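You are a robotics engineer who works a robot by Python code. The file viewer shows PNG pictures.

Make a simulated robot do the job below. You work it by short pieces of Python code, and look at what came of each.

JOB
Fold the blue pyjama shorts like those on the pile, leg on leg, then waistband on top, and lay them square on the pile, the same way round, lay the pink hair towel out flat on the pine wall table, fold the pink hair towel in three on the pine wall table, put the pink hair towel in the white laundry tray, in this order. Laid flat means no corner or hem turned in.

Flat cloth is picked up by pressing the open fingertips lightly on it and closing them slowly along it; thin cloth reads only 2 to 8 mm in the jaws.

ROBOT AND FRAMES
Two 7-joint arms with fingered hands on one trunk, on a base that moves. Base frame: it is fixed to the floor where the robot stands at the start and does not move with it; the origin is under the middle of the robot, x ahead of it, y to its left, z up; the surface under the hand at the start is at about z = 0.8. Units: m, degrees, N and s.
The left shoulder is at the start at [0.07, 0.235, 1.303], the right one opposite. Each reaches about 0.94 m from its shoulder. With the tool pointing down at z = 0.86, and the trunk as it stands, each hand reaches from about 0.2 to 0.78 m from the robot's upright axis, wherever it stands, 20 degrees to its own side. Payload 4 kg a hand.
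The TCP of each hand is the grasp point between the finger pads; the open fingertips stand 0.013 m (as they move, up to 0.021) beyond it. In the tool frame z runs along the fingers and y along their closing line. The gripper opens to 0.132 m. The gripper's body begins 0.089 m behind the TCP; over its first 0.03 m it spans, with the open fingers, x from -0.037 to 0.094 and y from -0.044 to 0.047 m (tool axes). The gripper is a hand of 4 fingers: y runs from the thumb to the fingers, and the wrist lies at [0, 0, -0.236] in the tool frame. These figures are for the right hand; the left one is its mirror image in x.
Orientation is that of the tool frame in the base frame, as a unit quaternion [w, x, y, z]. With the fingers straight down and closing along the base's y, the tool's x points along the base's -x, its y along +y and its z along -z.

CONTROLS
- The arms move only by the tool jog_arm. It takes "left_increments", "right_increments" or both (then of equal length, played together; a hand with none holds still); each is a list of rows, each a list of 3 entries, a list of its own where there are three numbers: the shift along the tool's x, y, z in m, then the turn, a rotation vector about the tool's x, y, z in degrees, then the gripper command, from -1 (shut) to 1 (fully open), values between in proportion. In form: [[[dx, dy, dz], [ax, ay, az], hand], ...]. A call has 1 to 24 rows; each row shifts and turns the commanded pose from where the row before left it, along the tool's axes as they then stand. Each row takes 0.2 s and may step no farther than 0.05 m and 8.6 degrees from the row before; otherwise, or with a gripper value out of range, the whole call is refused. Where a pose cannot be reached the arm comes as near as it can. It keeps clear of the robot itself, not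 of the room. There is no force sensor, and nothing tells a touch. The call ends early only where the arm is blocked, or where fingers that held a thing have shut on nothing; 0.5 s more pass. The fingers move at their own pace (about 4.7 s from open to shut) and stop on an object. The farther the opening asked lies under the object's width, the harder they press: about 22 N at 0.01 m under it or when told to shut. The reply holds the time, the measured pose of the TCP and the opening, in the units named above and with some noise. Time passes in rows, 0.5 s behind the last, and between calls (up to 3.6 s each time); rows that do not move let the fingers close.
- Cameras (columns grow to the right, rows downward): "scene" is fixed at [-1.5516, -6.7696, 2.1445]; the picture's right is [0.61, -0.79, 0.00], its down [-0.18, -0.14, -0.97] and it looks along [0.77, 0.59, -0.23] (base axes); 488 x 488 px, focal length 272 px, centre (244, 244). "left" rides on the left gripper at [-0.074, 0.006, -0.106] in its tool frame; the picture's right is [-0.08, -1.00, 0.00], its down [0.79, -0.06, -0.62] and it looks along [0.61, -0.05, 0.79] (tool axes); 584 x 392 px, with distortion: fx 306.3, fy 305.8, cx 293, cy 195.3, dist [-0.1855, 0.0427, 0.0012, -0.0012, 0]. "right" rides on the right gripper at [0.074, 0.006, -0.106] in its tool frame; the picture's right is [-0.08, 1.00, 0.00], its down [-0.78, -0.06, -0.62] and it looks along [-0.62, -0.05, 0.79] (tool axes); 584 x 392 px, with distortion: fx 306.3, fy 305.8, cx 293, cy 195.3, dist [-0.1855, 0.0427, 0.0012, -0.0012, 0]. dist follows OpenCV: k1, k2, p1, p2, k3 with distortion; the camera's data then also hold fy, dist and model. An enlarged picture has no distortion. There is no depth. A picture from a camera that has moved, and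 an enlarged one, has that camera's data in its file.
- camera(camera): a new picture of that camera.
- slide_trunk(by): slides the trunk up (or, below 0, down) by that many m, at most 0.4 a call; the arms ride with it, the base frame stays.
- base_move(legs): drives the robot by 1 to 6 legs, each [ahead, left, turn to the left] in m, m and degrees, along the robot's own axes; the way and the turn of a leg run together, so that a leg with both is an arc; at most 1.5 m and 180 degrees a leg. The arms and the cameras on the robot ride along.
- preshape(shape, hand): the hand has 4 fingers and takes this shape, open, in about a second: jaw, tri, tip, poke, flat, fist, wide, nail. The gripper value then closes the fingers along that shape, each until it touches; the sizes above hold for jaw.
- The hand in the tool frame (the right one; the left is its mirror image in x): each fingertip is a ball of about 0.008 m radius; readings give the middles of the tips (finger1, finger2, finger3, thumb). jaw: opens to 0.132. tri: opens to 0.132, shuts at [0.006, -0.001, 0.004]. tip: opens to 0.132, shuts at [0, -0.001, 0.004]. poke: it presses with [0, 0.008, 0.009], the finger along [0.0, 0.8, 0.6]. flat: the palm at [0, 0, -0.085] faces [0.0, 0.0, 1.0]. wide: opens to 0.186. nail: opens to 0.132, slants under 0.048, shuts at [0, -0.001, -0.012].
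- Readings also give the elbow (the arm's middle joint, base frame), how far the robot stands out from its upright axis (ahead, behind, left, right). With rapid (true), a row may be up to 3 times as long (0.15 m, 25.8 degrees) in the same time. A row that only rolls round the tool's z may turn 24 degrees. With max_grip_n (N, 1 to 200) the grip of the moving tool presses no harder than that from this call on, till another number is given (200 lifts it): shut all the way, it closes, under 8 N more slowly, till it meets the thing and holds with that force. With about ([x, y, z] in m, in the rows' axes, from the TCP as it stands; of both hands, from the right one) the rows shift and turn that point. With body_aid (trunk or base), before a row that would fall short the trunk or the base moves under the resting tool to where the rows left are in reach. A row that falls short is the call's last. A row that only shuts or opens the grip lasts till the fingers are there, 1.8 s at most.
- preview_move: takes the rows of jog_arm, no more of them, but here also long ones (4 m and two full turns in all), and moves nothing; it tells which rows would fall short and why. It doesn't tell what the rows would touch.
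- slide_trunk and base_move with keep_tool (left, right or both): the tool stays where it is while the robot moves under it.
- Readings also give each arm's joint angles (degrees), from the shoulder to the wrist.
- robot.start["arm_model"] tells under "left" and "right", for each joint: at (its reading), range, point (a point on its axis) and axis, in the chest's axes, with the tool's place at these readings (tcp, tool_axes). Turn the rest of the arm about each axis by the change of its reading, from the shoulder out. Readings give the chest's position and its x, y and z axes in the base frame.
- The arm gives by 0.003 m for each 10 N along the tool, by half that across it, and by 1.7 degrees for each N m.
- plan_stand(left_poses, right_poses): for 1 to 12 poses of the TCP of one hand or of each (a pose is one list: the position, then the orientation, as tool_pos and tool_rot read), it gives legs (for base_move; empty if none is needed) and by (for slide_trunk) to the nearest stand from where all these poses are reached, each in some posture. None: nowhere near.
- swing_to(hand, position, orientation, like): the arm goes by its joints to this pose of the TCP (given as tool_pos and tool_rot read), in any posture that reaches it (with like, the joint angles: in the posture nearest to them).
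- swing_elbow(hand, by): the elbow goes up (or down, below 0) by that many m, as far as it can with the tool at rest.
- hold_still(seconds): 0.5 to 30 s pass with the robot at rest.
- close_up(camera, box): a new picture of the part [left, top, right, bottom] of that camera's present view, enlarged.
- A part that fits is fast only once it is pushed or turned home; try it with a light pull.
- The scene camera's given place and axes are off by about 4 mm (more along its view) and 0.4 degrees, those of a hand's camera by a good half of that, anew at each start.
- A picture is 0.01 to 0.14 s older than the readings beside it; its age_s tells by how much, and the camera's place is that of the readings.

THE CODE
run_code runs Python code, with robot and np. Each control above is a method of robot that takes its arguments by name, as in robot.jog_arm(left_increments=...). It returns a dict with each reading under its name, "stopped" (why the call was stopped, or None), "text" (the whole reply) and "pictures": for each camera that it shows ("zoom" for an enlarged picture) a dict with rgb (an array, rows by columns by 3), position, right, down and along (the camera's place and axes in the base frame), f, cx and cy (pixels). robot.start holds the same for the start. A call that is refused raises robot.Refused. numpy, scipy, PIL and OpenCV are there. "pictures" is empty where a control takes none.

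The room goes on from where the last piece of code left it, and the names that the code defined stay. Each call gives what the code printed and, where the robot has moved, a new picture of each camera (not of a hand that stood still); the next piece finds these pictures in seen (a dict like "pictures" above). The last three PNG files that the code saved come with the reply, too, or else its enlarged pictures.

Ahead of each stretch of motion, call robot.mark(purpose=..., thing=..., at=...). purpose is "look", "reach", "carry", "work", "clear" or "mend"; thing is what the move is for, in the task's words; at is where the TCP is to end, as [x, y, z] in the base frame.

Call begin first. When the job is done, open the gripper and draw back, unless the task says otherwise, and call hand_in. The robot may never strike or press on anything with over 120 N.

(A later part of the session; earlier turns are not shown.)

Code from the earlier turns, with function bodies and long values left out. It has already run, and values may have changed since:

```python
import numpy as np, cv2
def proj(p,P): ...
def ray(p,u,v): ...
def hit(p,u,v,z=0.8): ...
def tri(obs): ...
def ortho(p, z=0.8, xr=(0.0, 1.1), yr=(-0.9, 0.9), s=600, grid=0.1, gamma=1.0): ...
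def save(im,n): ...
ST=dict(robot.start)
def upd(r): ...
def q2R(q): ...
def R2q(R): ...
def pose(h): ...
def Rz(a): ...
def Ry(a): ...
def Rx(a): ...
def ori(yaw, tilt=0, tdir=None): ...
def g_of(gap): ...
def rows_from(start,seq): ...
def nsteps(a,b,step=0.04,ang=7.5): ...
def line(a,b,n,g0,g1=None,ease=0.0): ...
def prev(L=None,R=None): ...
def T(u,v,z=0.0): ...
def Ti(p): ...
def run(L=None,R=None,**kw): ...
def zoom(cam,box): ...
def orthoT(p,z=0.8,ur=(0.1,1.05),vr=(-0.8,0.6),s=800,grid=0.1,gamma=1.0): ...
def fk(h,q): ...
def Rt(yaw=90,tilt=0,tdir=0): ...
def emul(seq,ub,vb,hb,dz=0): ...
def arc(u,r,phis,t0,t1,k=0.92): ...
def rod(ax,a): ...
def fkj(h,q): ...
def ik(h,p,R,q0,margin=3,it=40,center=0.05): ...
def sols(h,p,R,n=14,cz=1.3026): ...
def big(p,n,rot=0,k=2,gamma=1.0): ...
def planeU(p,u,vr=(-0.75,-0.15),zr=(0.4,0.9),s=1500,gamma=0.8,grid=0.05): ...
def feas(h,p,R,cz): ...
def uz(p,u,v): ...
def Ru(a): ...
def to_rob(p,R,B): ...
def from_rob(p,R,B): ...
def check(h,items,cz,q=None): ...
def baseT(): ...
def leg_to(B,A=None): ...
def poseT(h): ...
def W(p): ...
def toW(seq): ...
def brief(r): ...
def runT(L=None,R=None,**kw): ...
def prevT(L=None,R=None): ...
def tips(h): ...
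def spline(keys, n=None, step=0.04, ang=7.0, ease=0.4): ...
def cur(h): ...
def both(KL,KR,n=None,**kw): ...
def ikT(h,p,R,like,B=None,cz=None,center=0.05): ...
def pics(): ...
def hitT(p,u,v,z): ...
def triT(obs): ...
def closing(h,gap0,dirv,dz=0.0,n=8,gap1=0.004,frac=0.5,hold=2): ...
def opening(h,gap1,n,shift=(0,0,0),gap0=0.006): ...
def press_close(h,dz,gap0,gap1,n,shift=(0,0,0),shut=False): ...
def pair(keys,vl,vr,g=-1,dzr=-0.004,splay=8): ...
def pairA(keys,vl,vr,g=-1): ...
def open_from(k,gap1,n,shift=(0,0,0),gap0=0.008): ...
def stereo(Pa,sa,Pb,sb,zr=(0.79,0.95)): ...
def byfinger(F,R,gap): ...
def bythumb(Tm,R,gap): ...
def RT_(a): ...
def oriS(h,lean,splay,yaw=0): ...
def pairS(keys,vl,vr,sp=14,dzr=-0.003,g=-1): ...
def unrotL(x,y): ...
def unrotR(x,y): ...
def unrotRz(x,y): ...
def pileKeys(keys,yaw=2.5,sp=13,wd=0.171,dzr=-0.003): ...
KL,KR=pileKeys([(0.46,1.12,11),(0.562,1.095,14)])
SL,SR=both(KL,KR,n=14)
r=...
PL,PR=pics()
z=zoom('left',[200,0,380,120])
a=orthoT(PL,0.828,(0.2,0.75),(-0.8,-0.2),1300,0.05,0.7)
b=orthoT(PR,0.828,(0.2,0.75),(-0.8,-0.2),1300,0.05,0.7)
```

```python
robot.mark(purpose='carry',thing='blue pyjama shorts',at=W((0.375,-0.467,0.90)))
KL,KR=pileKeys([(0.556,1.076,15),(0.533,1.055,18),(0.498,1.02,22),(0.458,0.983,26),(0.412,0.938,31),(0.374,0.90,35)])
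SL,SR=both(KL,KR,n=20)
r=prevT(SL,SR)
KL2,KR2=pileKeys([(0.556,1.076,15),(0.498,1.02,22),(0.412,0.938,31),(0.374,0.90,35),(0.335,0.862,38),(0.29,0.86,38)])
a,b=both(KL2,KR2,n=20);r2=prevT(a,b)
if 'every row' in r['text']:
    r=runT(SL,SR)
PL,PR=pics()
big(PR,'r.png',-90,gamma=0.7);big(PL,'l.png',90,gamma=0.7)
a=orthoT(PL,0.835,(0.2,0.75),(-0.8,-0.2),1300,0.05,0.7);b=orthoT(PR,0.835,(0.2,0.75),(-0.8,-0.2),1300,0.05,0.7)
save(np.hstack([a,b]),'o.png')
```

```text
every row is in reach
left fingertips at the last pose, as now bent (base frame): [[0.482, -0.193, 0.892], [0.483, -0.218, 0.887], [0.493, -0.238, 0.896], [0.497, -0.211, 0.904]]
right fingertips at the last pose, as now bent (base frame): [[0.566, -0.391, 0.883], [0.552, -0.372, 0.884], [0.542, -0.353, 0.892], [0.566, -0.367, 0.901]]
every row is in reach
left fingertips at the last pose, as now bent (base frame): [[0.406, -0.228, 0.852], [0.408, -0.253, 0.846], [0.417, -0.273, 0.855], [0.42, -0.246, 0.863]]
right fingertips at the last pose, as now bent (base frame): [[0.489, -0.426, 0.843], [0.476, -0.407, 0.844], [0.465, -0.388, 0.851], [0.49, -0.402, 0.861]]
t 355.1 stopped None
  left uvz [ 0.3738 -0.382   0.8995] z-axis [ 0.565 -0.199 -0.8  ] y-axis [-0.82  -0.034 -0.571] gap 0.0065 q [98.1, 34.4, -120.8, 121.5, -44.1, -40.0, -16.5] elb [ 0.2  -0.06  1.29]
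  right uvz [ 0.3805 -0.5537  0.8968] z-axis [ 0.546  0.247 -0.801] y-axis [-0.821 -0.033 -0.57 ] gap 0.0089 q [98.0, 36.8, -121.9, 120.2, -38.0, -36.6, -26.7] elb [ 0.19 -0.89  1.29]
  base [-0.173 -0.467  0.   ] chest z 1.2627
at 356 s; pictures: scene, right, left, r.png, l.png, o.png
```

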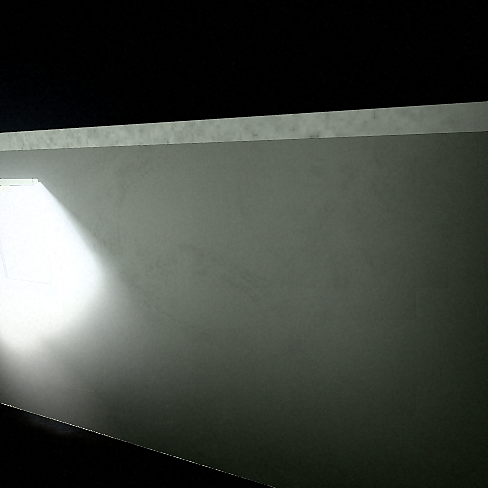

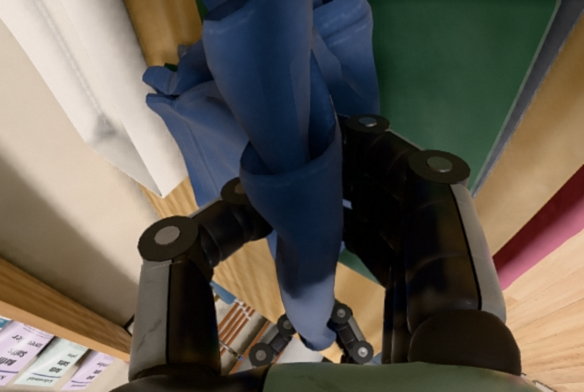

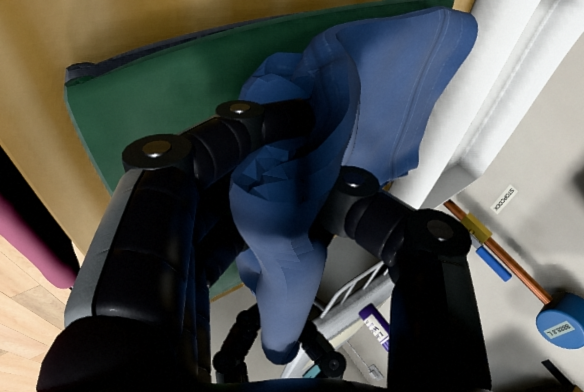

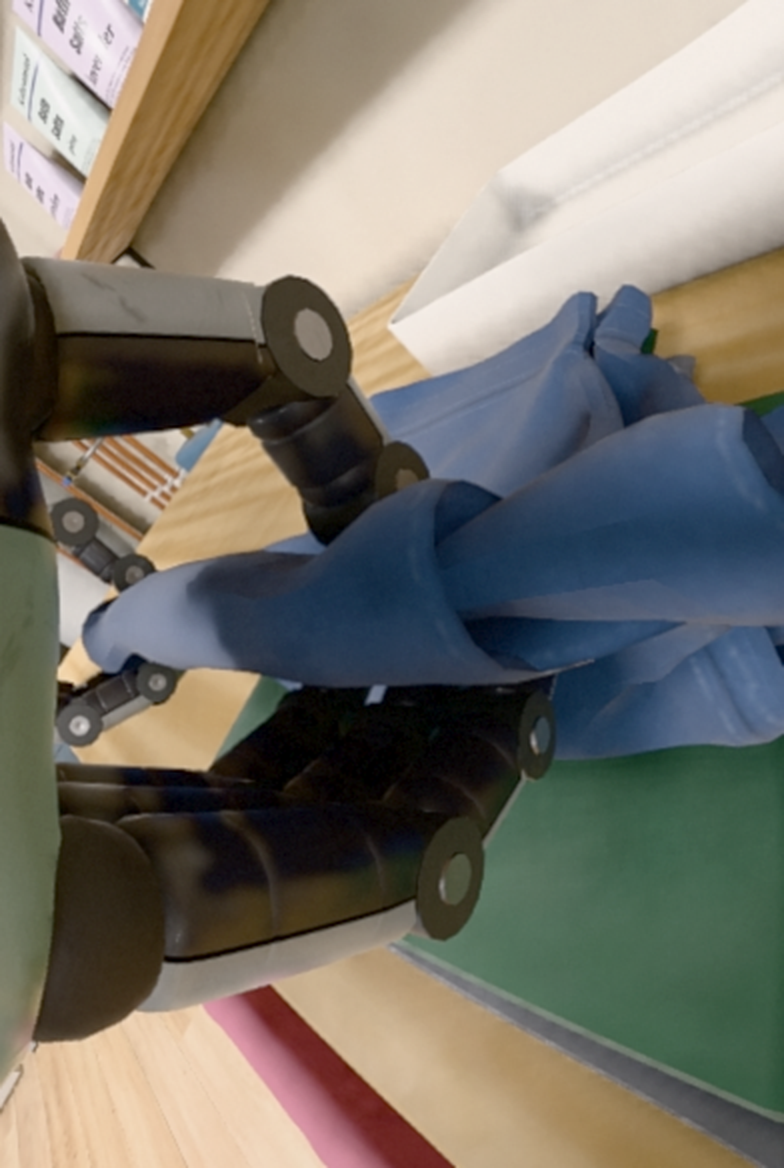

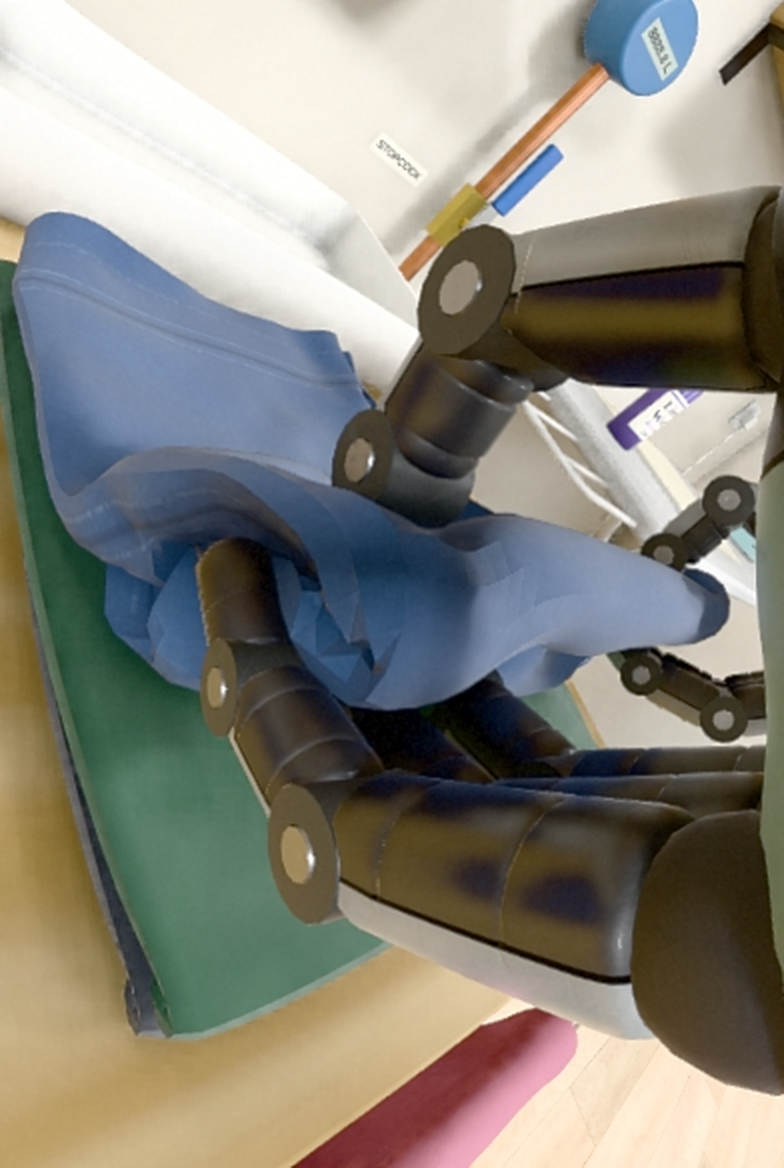

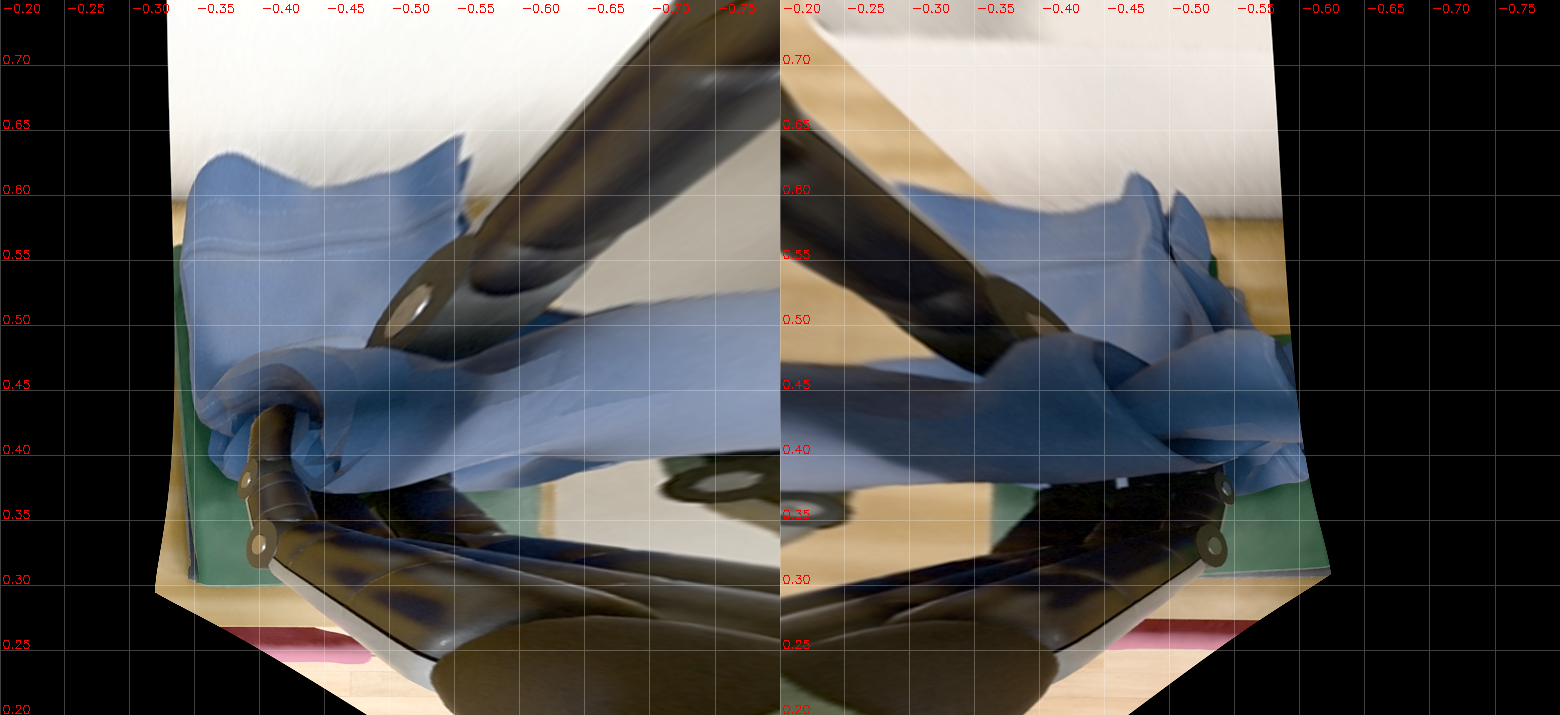

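```python
z=zoom('right',[230,0,410,130]);big(z,'z.png',-90,gamma=0.6)
z=zoom('left',[210,10,370,130]);big(z,'z2.png',90,gamma=0.6)
```

```text
at 356 s; pictures: z.png, z2.png
```

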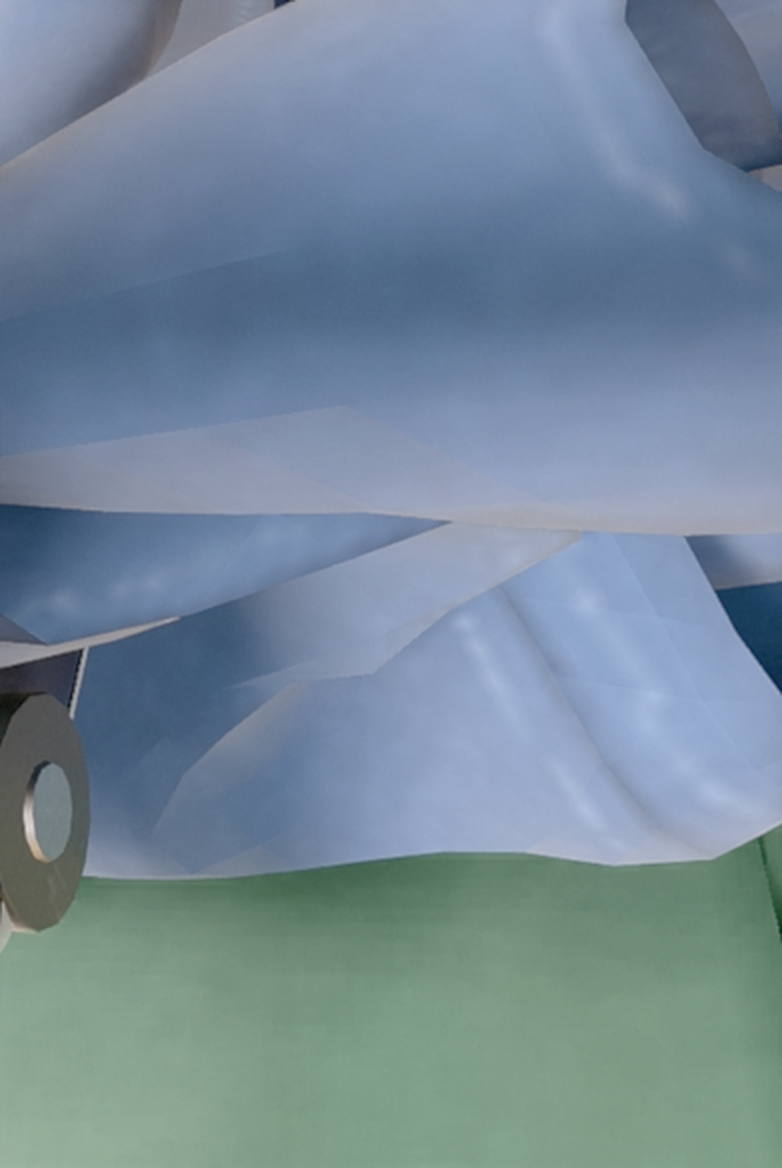

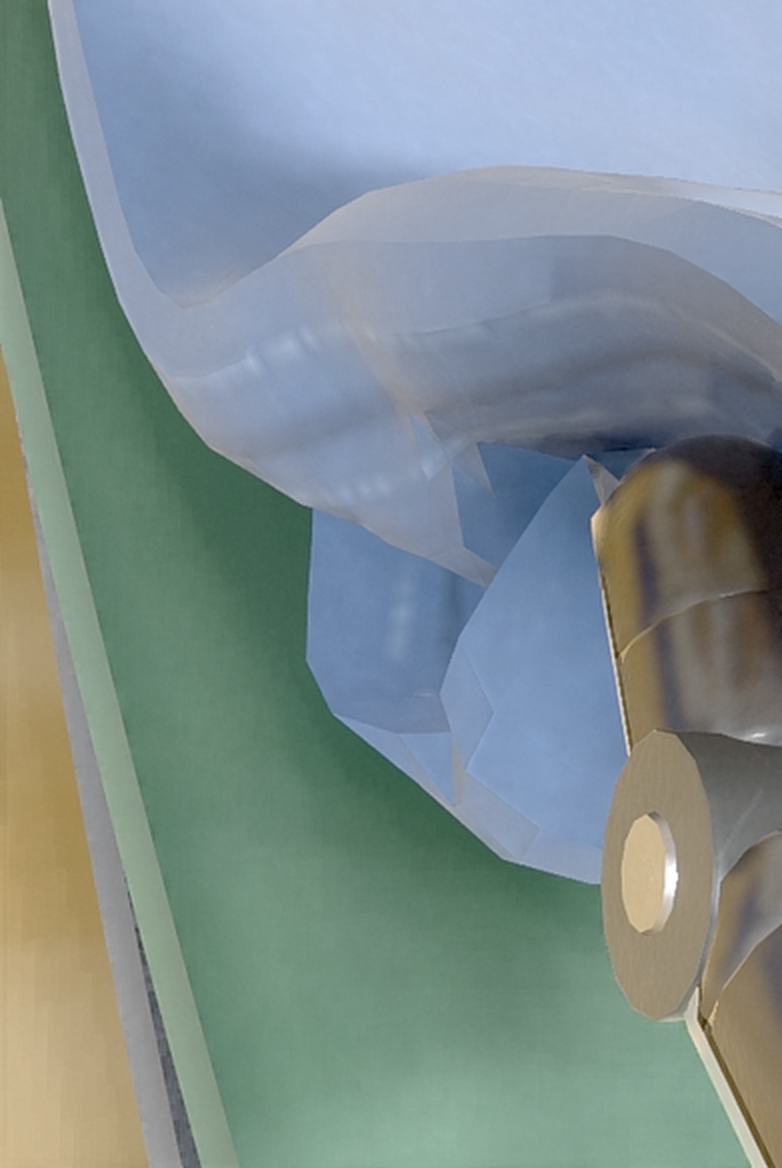

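```python
robot.mark(purpose='carry',thing='blue pyjama shorts',at=W((0.33,-0.467,0.866)))
KL,KR=pileKeys([(0.35,0.886,37),(0.329,0.868,39)])
SL,SR=both(KL,KR,n=6)
r=prevT(SL,SR)
if 'every row' in r['text']:
    r=runT(SL,SR)
PL,PR=pics()
big(PR,'r.png',-90,gamma=0.7);big(PL,'l.png',90,gamma=0.7)
a=orthoT(PL,0.84,(0.2,0.75),(-0.8,-0.2),1300,0.05,0.7);b=orthoT(PR,0.84,(0.2,0.75),(-0.8,-0.2),1300,0.05,0.7)
save(np.hstack([a,b]),'o.png')
```

```text
every row is in reach
left fingertips at the last pose, as now bent (base frame): [[0.442, -0.212, 0.861], [0.444, -0.237, 0.855], [0.453, -0.256, 0.864], [0.456, -0.23, 0.872]]
right fingertips at the last pose, as now bent (base frame): [[0.527, -0.408, 0.852], [0.513, -0.389, 0.851], [0.502, -0.37, 0.859], [0.526, -0.385, 0.869]]
t 357.4 stopped None
  left uvz [ 0.3295 -0.3841  0.8682] z-axis [ 0.624 -0.2   -0.756] y-axis [-0.775 -0.038 -0.63 ] gap 0.0065 q [92.8, 33.4, -125.6, 126.8, -37.6, -54.9, -18.2] elb [ 0.2  -0.06  1.26]
  right uvz [ 0.3377 -0.5545  0.8651] z-axis [ 0.606  0.249 -0.756] y-axis [-0.774 -0.036 -0.632] gap 0.0089 q [90.1, 39.3, -124.0, 125.7, -28.9, -51.1, -35.5] elb [ 0.18 -0.9   1.25]
  base [-0.173 -0.467  0.   ] chest z 1.2626
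at 358 s; pictures: scene, right, left, r.png, l.png, o.png
```

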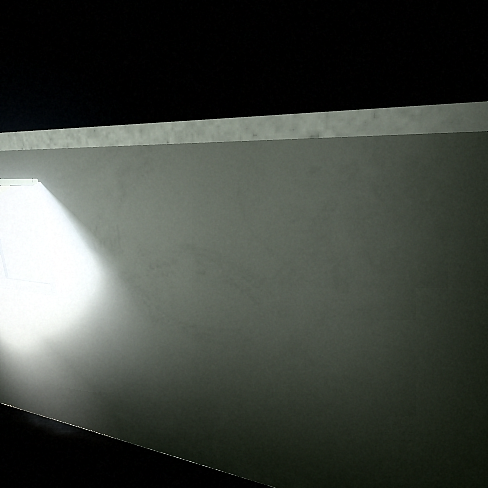

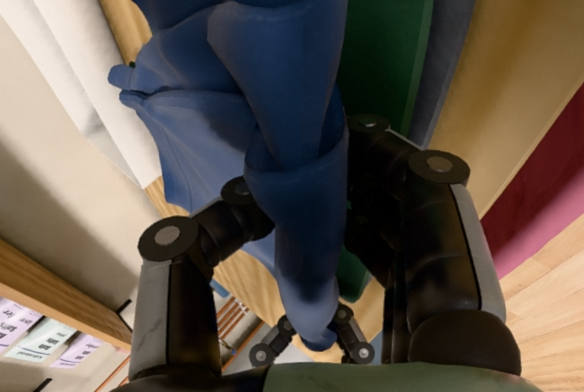

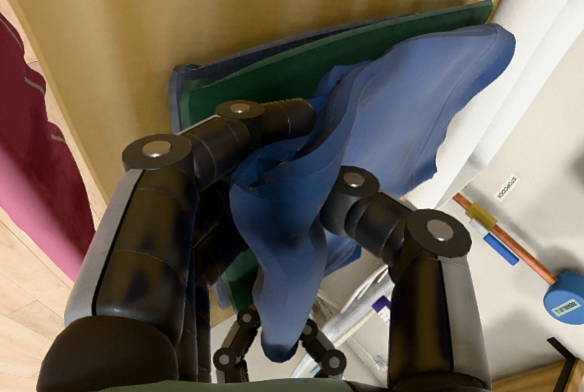

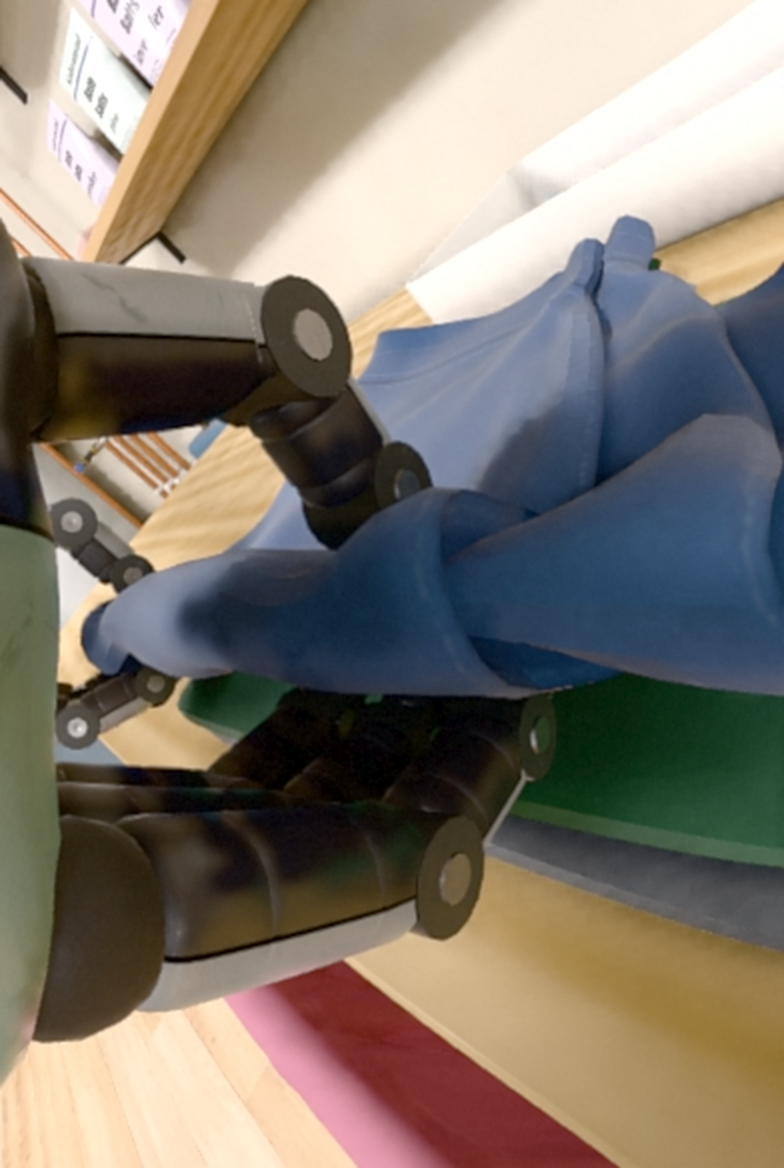

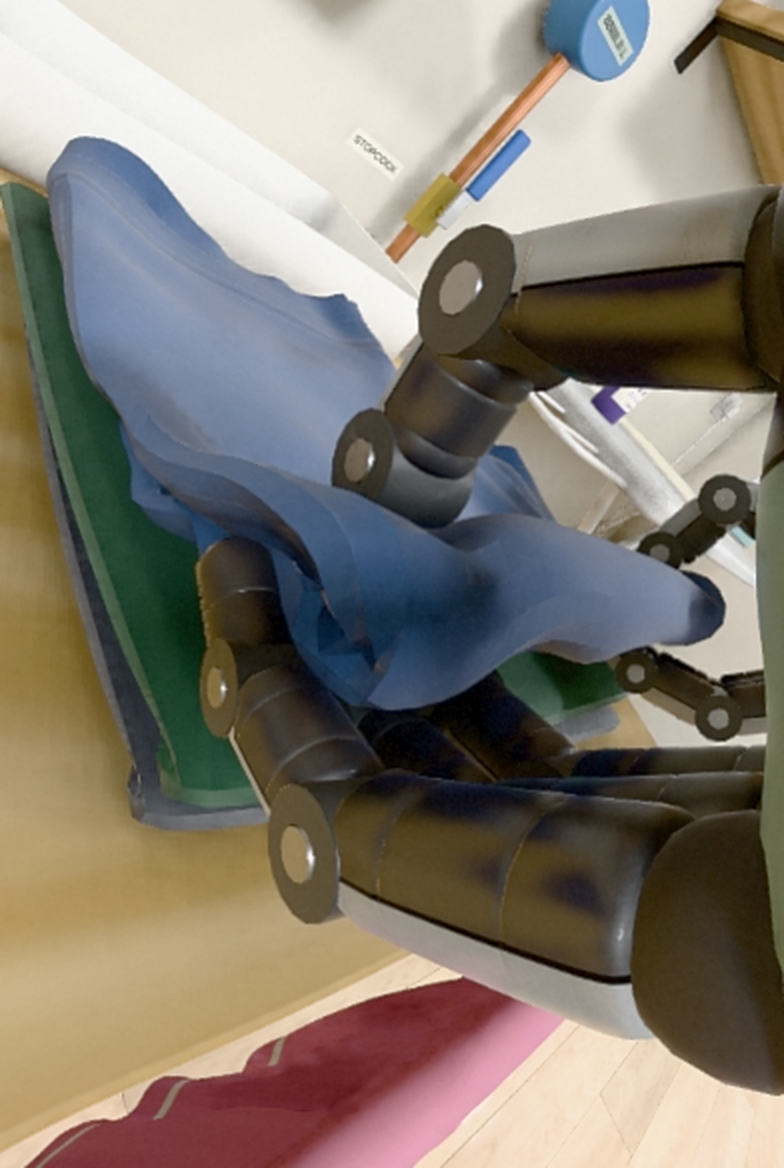

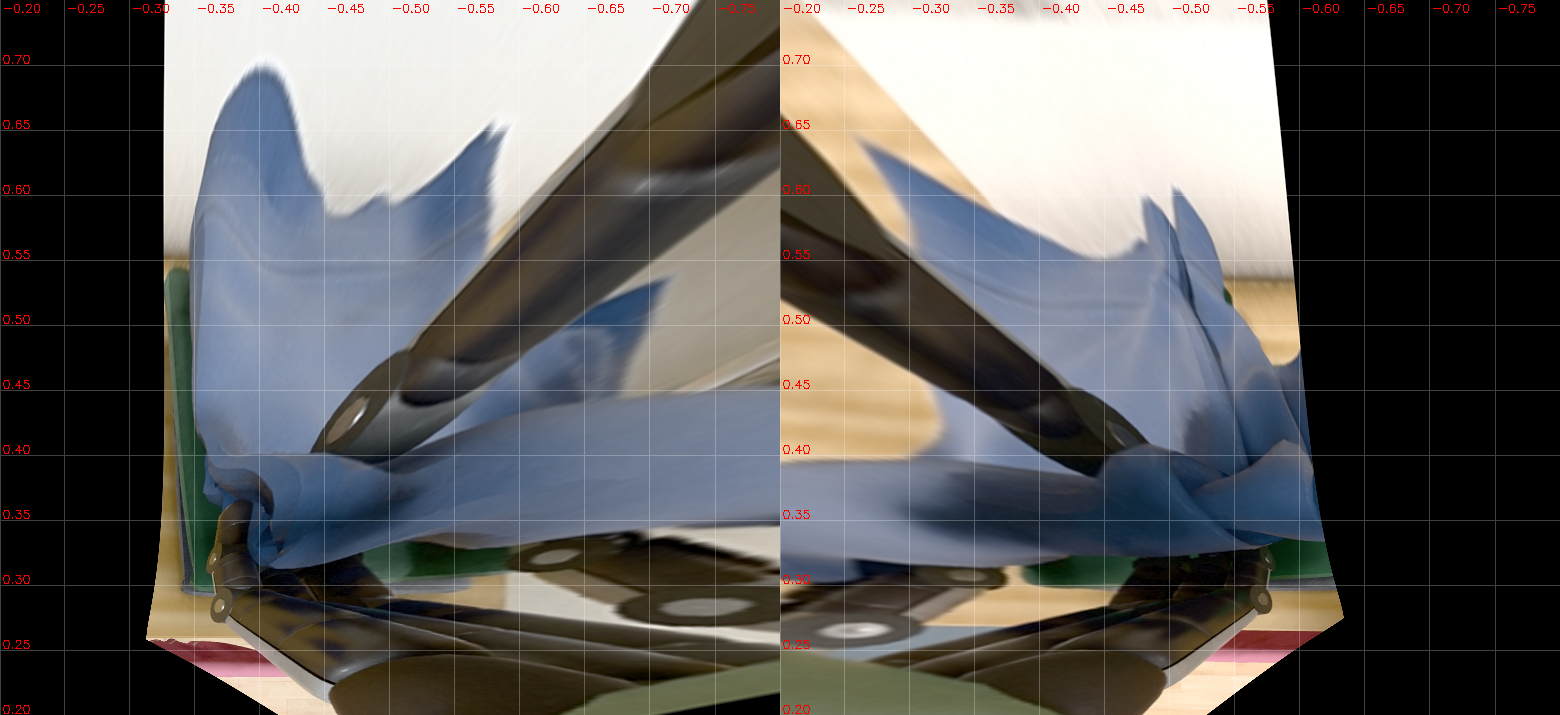

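```python
for nm,a,b in [('waist L',(80,138),(378,332)),('waist R outer',(342,295),(585,239)),('waist R inner',(353,302),(625,215))]:
    print(nm,triT([(PL,*unrotL(*a)),(PR,*unrotR(*b))]))
print('green far left',hitT(PL,*unrotL(10,183),0.826),'near left',hitT(PL,*unrotL(168,790),0.826),hitT(PR,*unrotR(182,690),0.826))
print('blue left edge',[hitT(PL,*unrotL(*p),z) for p,z in [((48,185),0.845),((70,320),0.84),((122,425),0.84),((135,500),0.835)]])
```

```text
waist L (array([ 0.5592, -0.3498,  0.8628]), [array([-1.7, -0.8]), array([-1. ,  0.6])])
waist R outer (array([ 0.5556, -0.5058,  0.8574]), [array([-4.3, -2.3]), array([-5.2,  2.7])])
waist R inner (array([ 0.5669, -0.5234,  0.8553]), [array([-3.6, -2. ]), array([-4.8,  2.4])])
green far left [ 0.5833 -0.3361  0.826 ] near left [ 0.3051 -0.3555  0.826 ] [ 0.3118 -0.3414  0.826 ]
blue left edge [array([ 0.5442, -0.3439,  0.845 ]), array([ 0.4476, -0.3485,  0.84  ]), array([ 0.4006, -0.3588,  0.84  ]), array([ 0.3774, -0.3607,  0.835 ])]
at 358 s; pictures: none, as the robot has not moved
```

```python
robot.mark(purpose='clear',thing='blue pyjama shorts',at=W((0.30,-0.463,0.89)))
SS={}
for h in('left','right'):
    p,R=poseT(h)
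    p1=p+[0.007,0.006,-0.004]
    S=line(cur(h),(p1,R,-1),2,-1)
    F=p1+R@np.array([0,0.004+0.008,0.005])
    for gp,du,dz in [(0.013,0,0),(0.019,0,-0.001),(0.025,-0.003,-0.002),(0.031,-0.010,-0.003),(0.037,-0.020,-0.004),(0.043,-0.031,-0.004),(0.049,-0.042,-0.004),(0.055,-0.052,-0.002),(0.060,-0.058,0.002)]:
        S.append(byfinger(F+[du,0,dz],R,gp))
    SS[h]=S;print(h,np.round(F,3),np.round(S[-1][0],3))
r=prevT(SS['left'],SS['right'])
if 'every row' in r['text']:
    r=runT(SS['left'],SS['right'])
PL,PR=pics()
big(PR,'r.png',-90,gamma=0.7);big(PL,'l.png',90,gamma=0.7)
```

```text
left [ 0.33  -0.38   0.853] [ 0.299 -0.377  0.883]
right [ 0.338 -0.548  0.85 ] [ 0.307 -0.548  0.88 ]
every row is in reach
left fingertips at the last pose, as now bent (base frame): [[0.411, -0.217, 0.875], [0.412, -0.242, 0.869], [0.422, -0.262, 0.878], [0.425, -0.235, 0.887]]
right fingertips at the last pose, as now bent (base frame): [[0.496, -0.413, 0.866], [0.482, -0.395, 0.866], [0.471, -0.375, 0.874], [0.495, -0.39, 0.884]]
t 360.7 stopped None
  left uvz [ 0.2986 -0.377   0.8822] z-axis [ 0.63  -0.2   -0.751] y-axis [-0.771 -0.039 -0.636] gap 0.0503 q [91.1, 35.5, -122.5, 132.9, -45.5, -59.4, -12.7] elb [ 0.2  -0.05  1.25]
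  right uvz [ 0.3057 -0.5478  0.8793] z-axis [ 0.605  0.25  -0.756] y-axis [-0.774 -0.038 -0.632] gap 0.0538 q [89.9, 38.6, -122.0, 131.3, -36.2, -55.7, -28.1] elb [ 0.19 -0.9   1.25]
  base [-0.173 -0.467  0.   ] chest z 1.2636
at 361 s; pictures: scene, right, left, r.png, l.png
```

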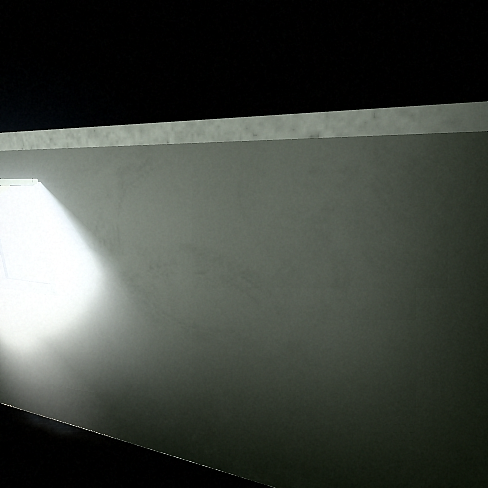

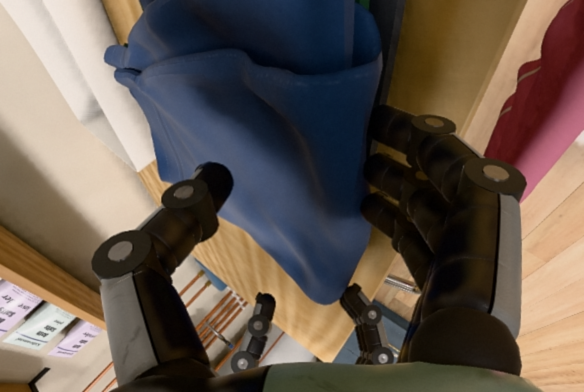

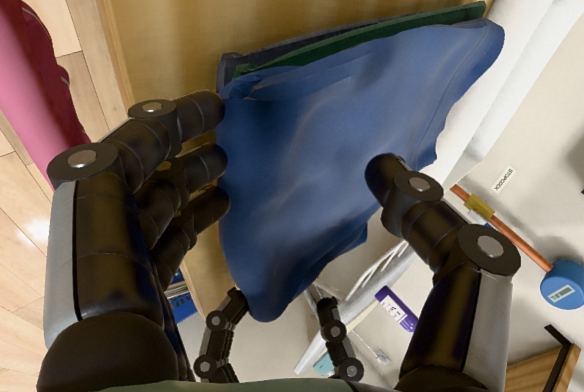

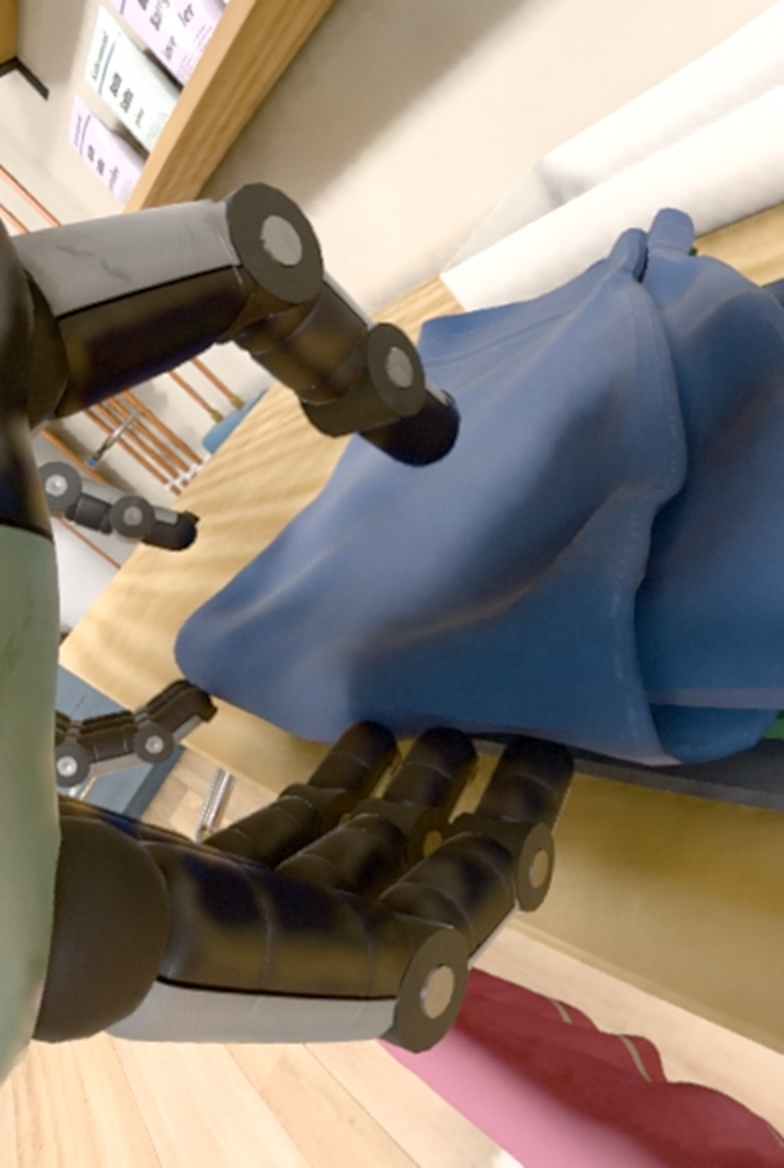

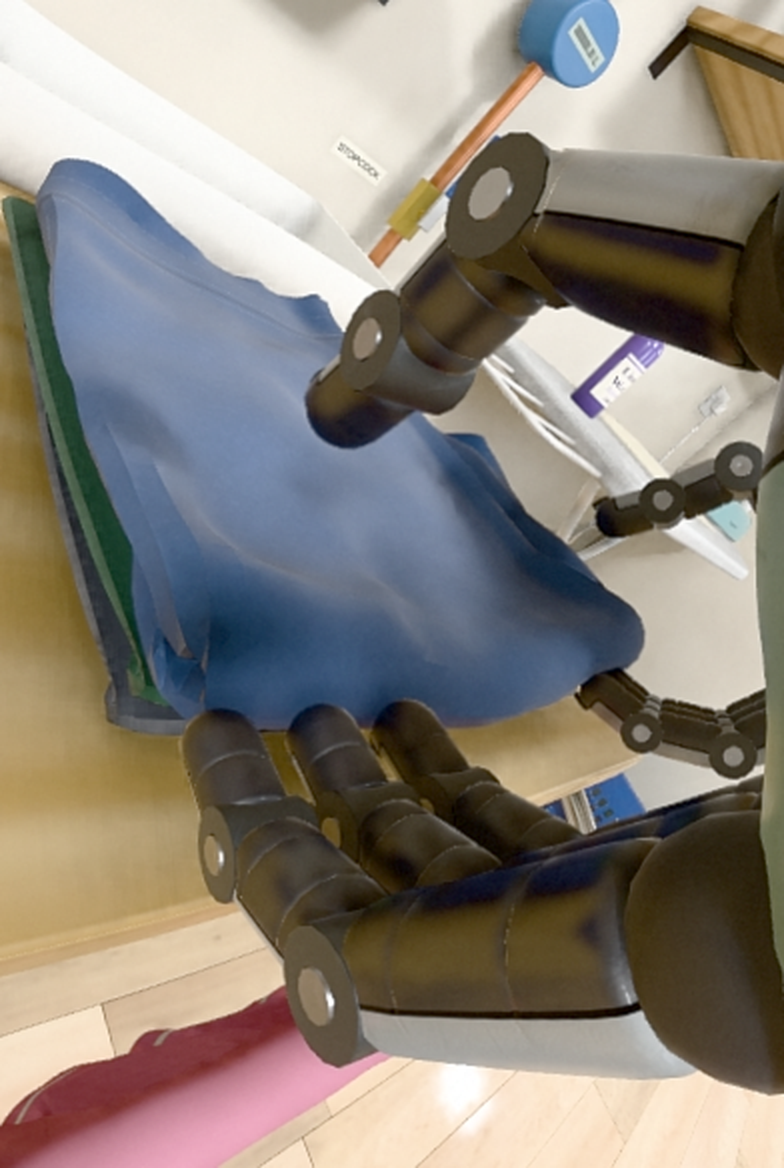

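```python
robot.mark(purpose='clear',thing='blue pyjama shorts',at=W((0.30,-0.465,1.03)))
g=g_of(0.06)
KL=[cur('left'),((0.286,-0.368,0.915),oriS('left',36,13,2),g),((0.30,-0.33,1.03),oriS('left',22,10),g)]
KR=[cur('right'),((0.292,-0.556,0.912),oriS('right',36,13,2),g),((0.30,-0.61,1.03),oriS('right',22,10),g)]
SL,SR=both(KL,KR,n=7)
r=prevT(SL,SR)
if 'every row' in r['text']:
    r=runT(SL,SR)
PL,PR=pics()
big(PR,'r.png',-90,gamma=0.7);big(PL,'l.png',90,gamma=0.7)
a=orthoT(PL,0.838,(0.2,0.7),(-0.75,-0.25),1500,0.05,0.7);b=orthoT(PR,0.838,(0.2,0.7),(-0.75,-0.25),1500,0.05,0.7)
save(np.hstack([a,b]),'o.png')
```

```text
every row is in reach
left fingertips at the last pose, as now bent (base frame): [[0.366, -0.185, 1.007], [0.373, -0.207, 1.012], [0.38, -0.228, 1.015], [0.438, -0.18, 1.041]]
right fingertips at the last pose, as now bent (base frame): [[0.485, -0.485, 1.007], [0.476, -0.464, 1.011], [0.466, -0.444, 1.014], [0.542, -0.438, 1.041]]
t 362.9 stopped None
  left uvz [ 0.3007 -0.331   1.03  ] z-axis [ 0.364 -0.174 -0.915] y-axis [-0.929  0.005 -0.371] gap 0.0591 q [117.9, 45.6, -109.6, 135.5, -66.1, -7.4, -3.5] elb [ 0.14 -0.    1.38]
  right uvz [ 0.3003 -0.6099  1.0301] z-axis [ 0.369  0.175 -0.913] y-axis [-0.927 -0.002 -0.375] gap 0.0595 q [116.8, 47.1, -108.4, 136.0, -67.0, -8.0, -4.2] elb [ 0.13 -0.94  1.37]
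  base [-0.173 -0.467  0.   ] chest z 1.2625
at 363 s; pictures: scene, right, left, r.png, l.png, o.png
```

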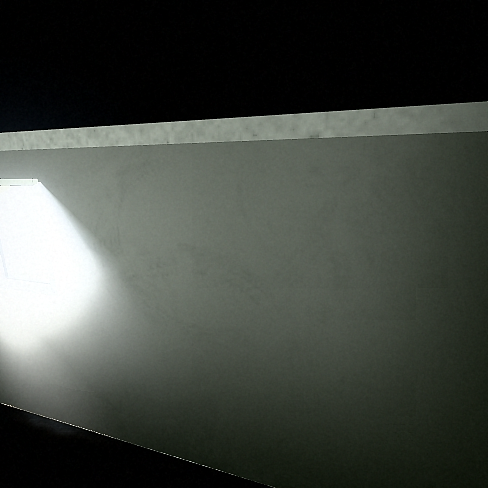

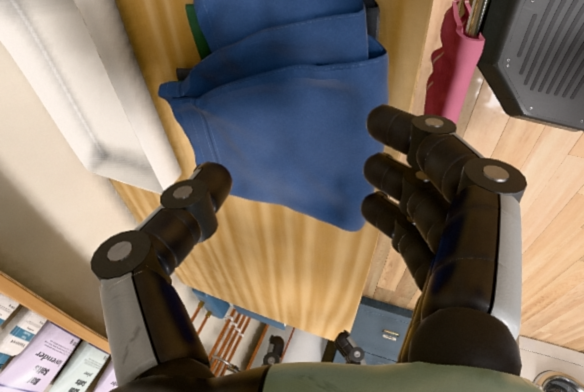

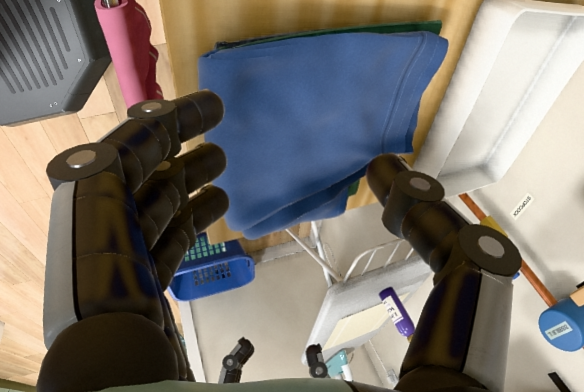

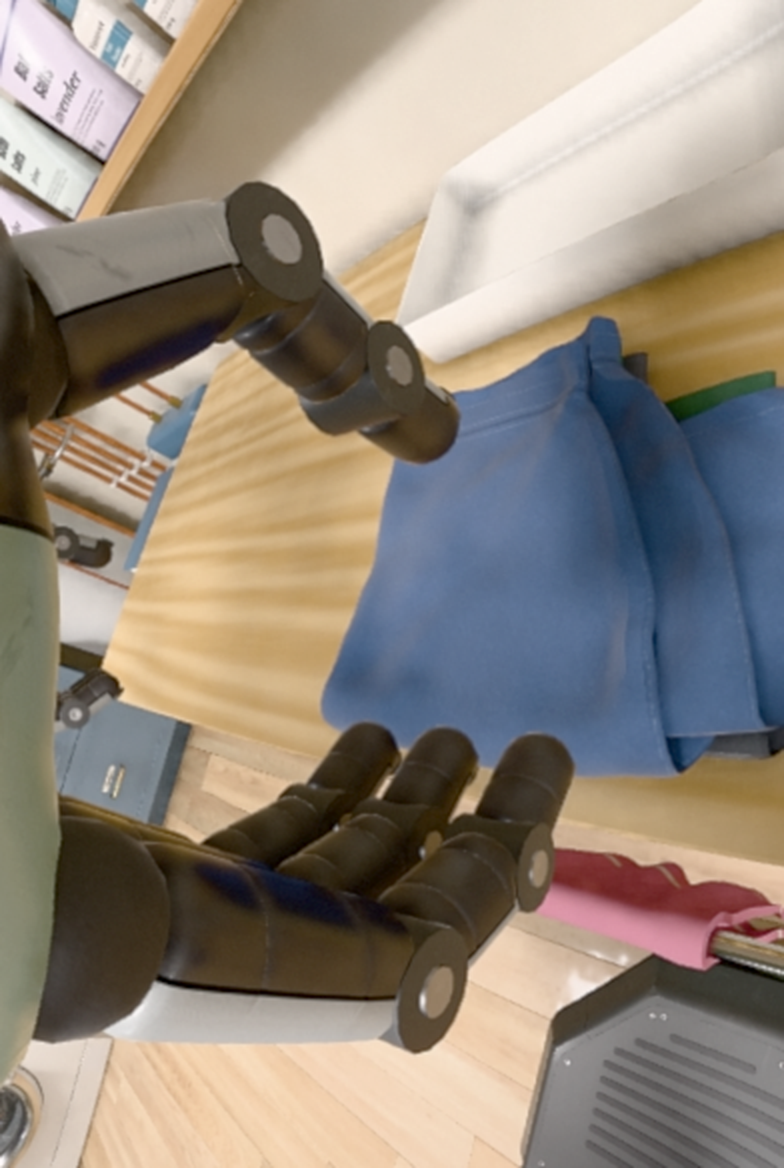

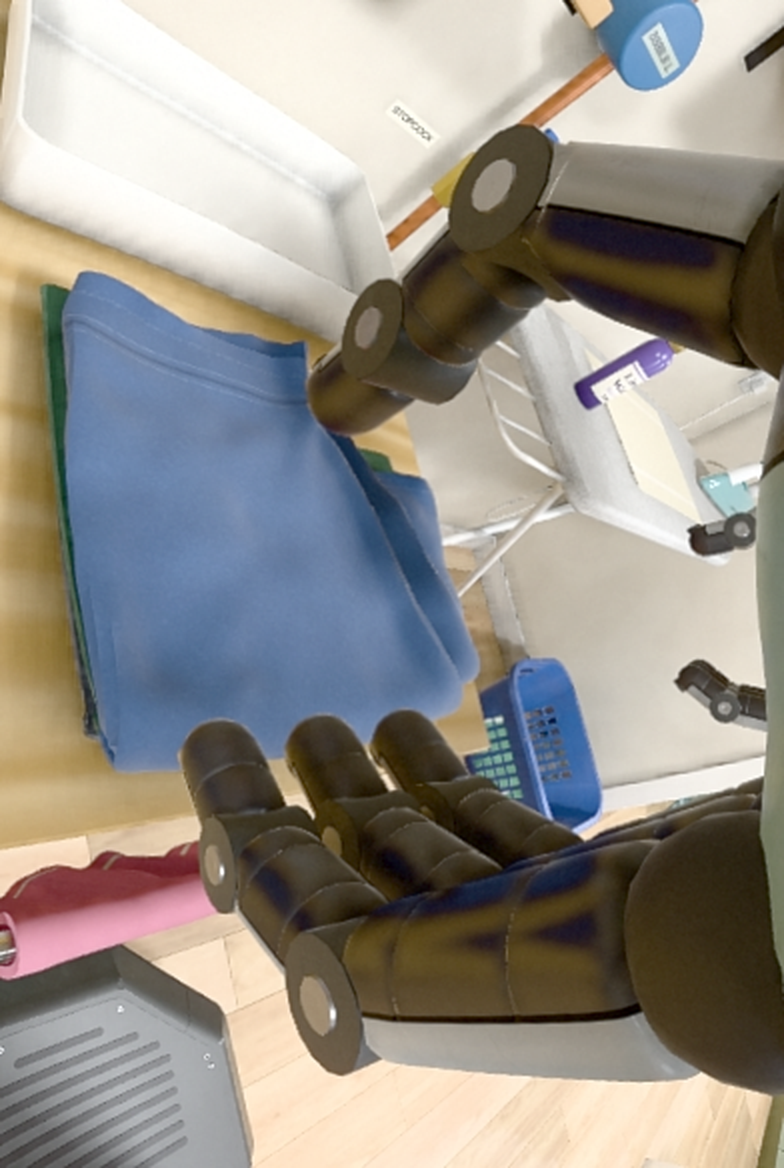

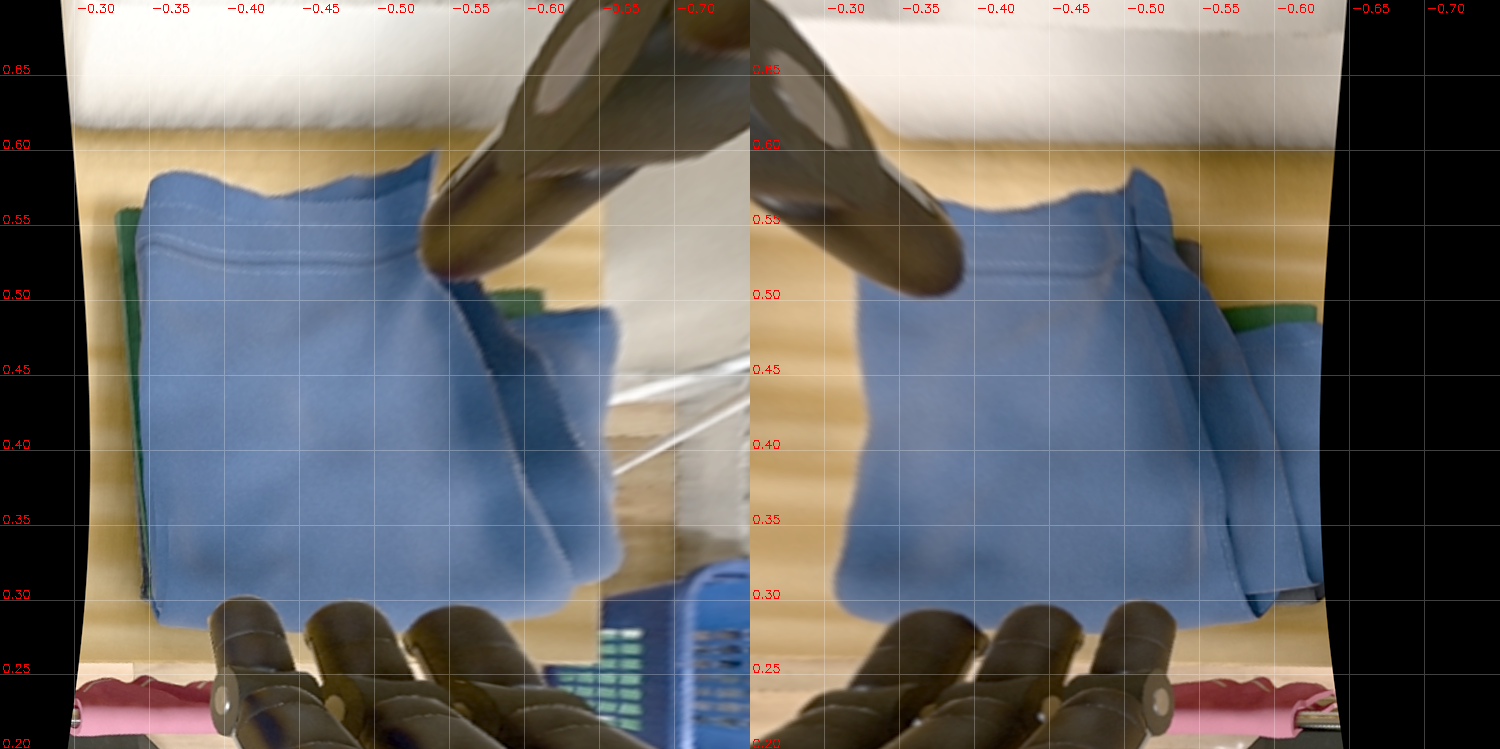

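```python
z=zoom('right',[140,0,410,130]);big(z,'z.png',-90,gamma=0.6)
z=zoom('right',[400,0,520,130]);big(z,'z2.png',-90,gamma=0.7)
z=zoom('left',[70,0,190,130]);big(z,'z3.png',90,gamma=0.7)
```

```text
at 363 s; pictures: z.png, z2.png, z3.png
```

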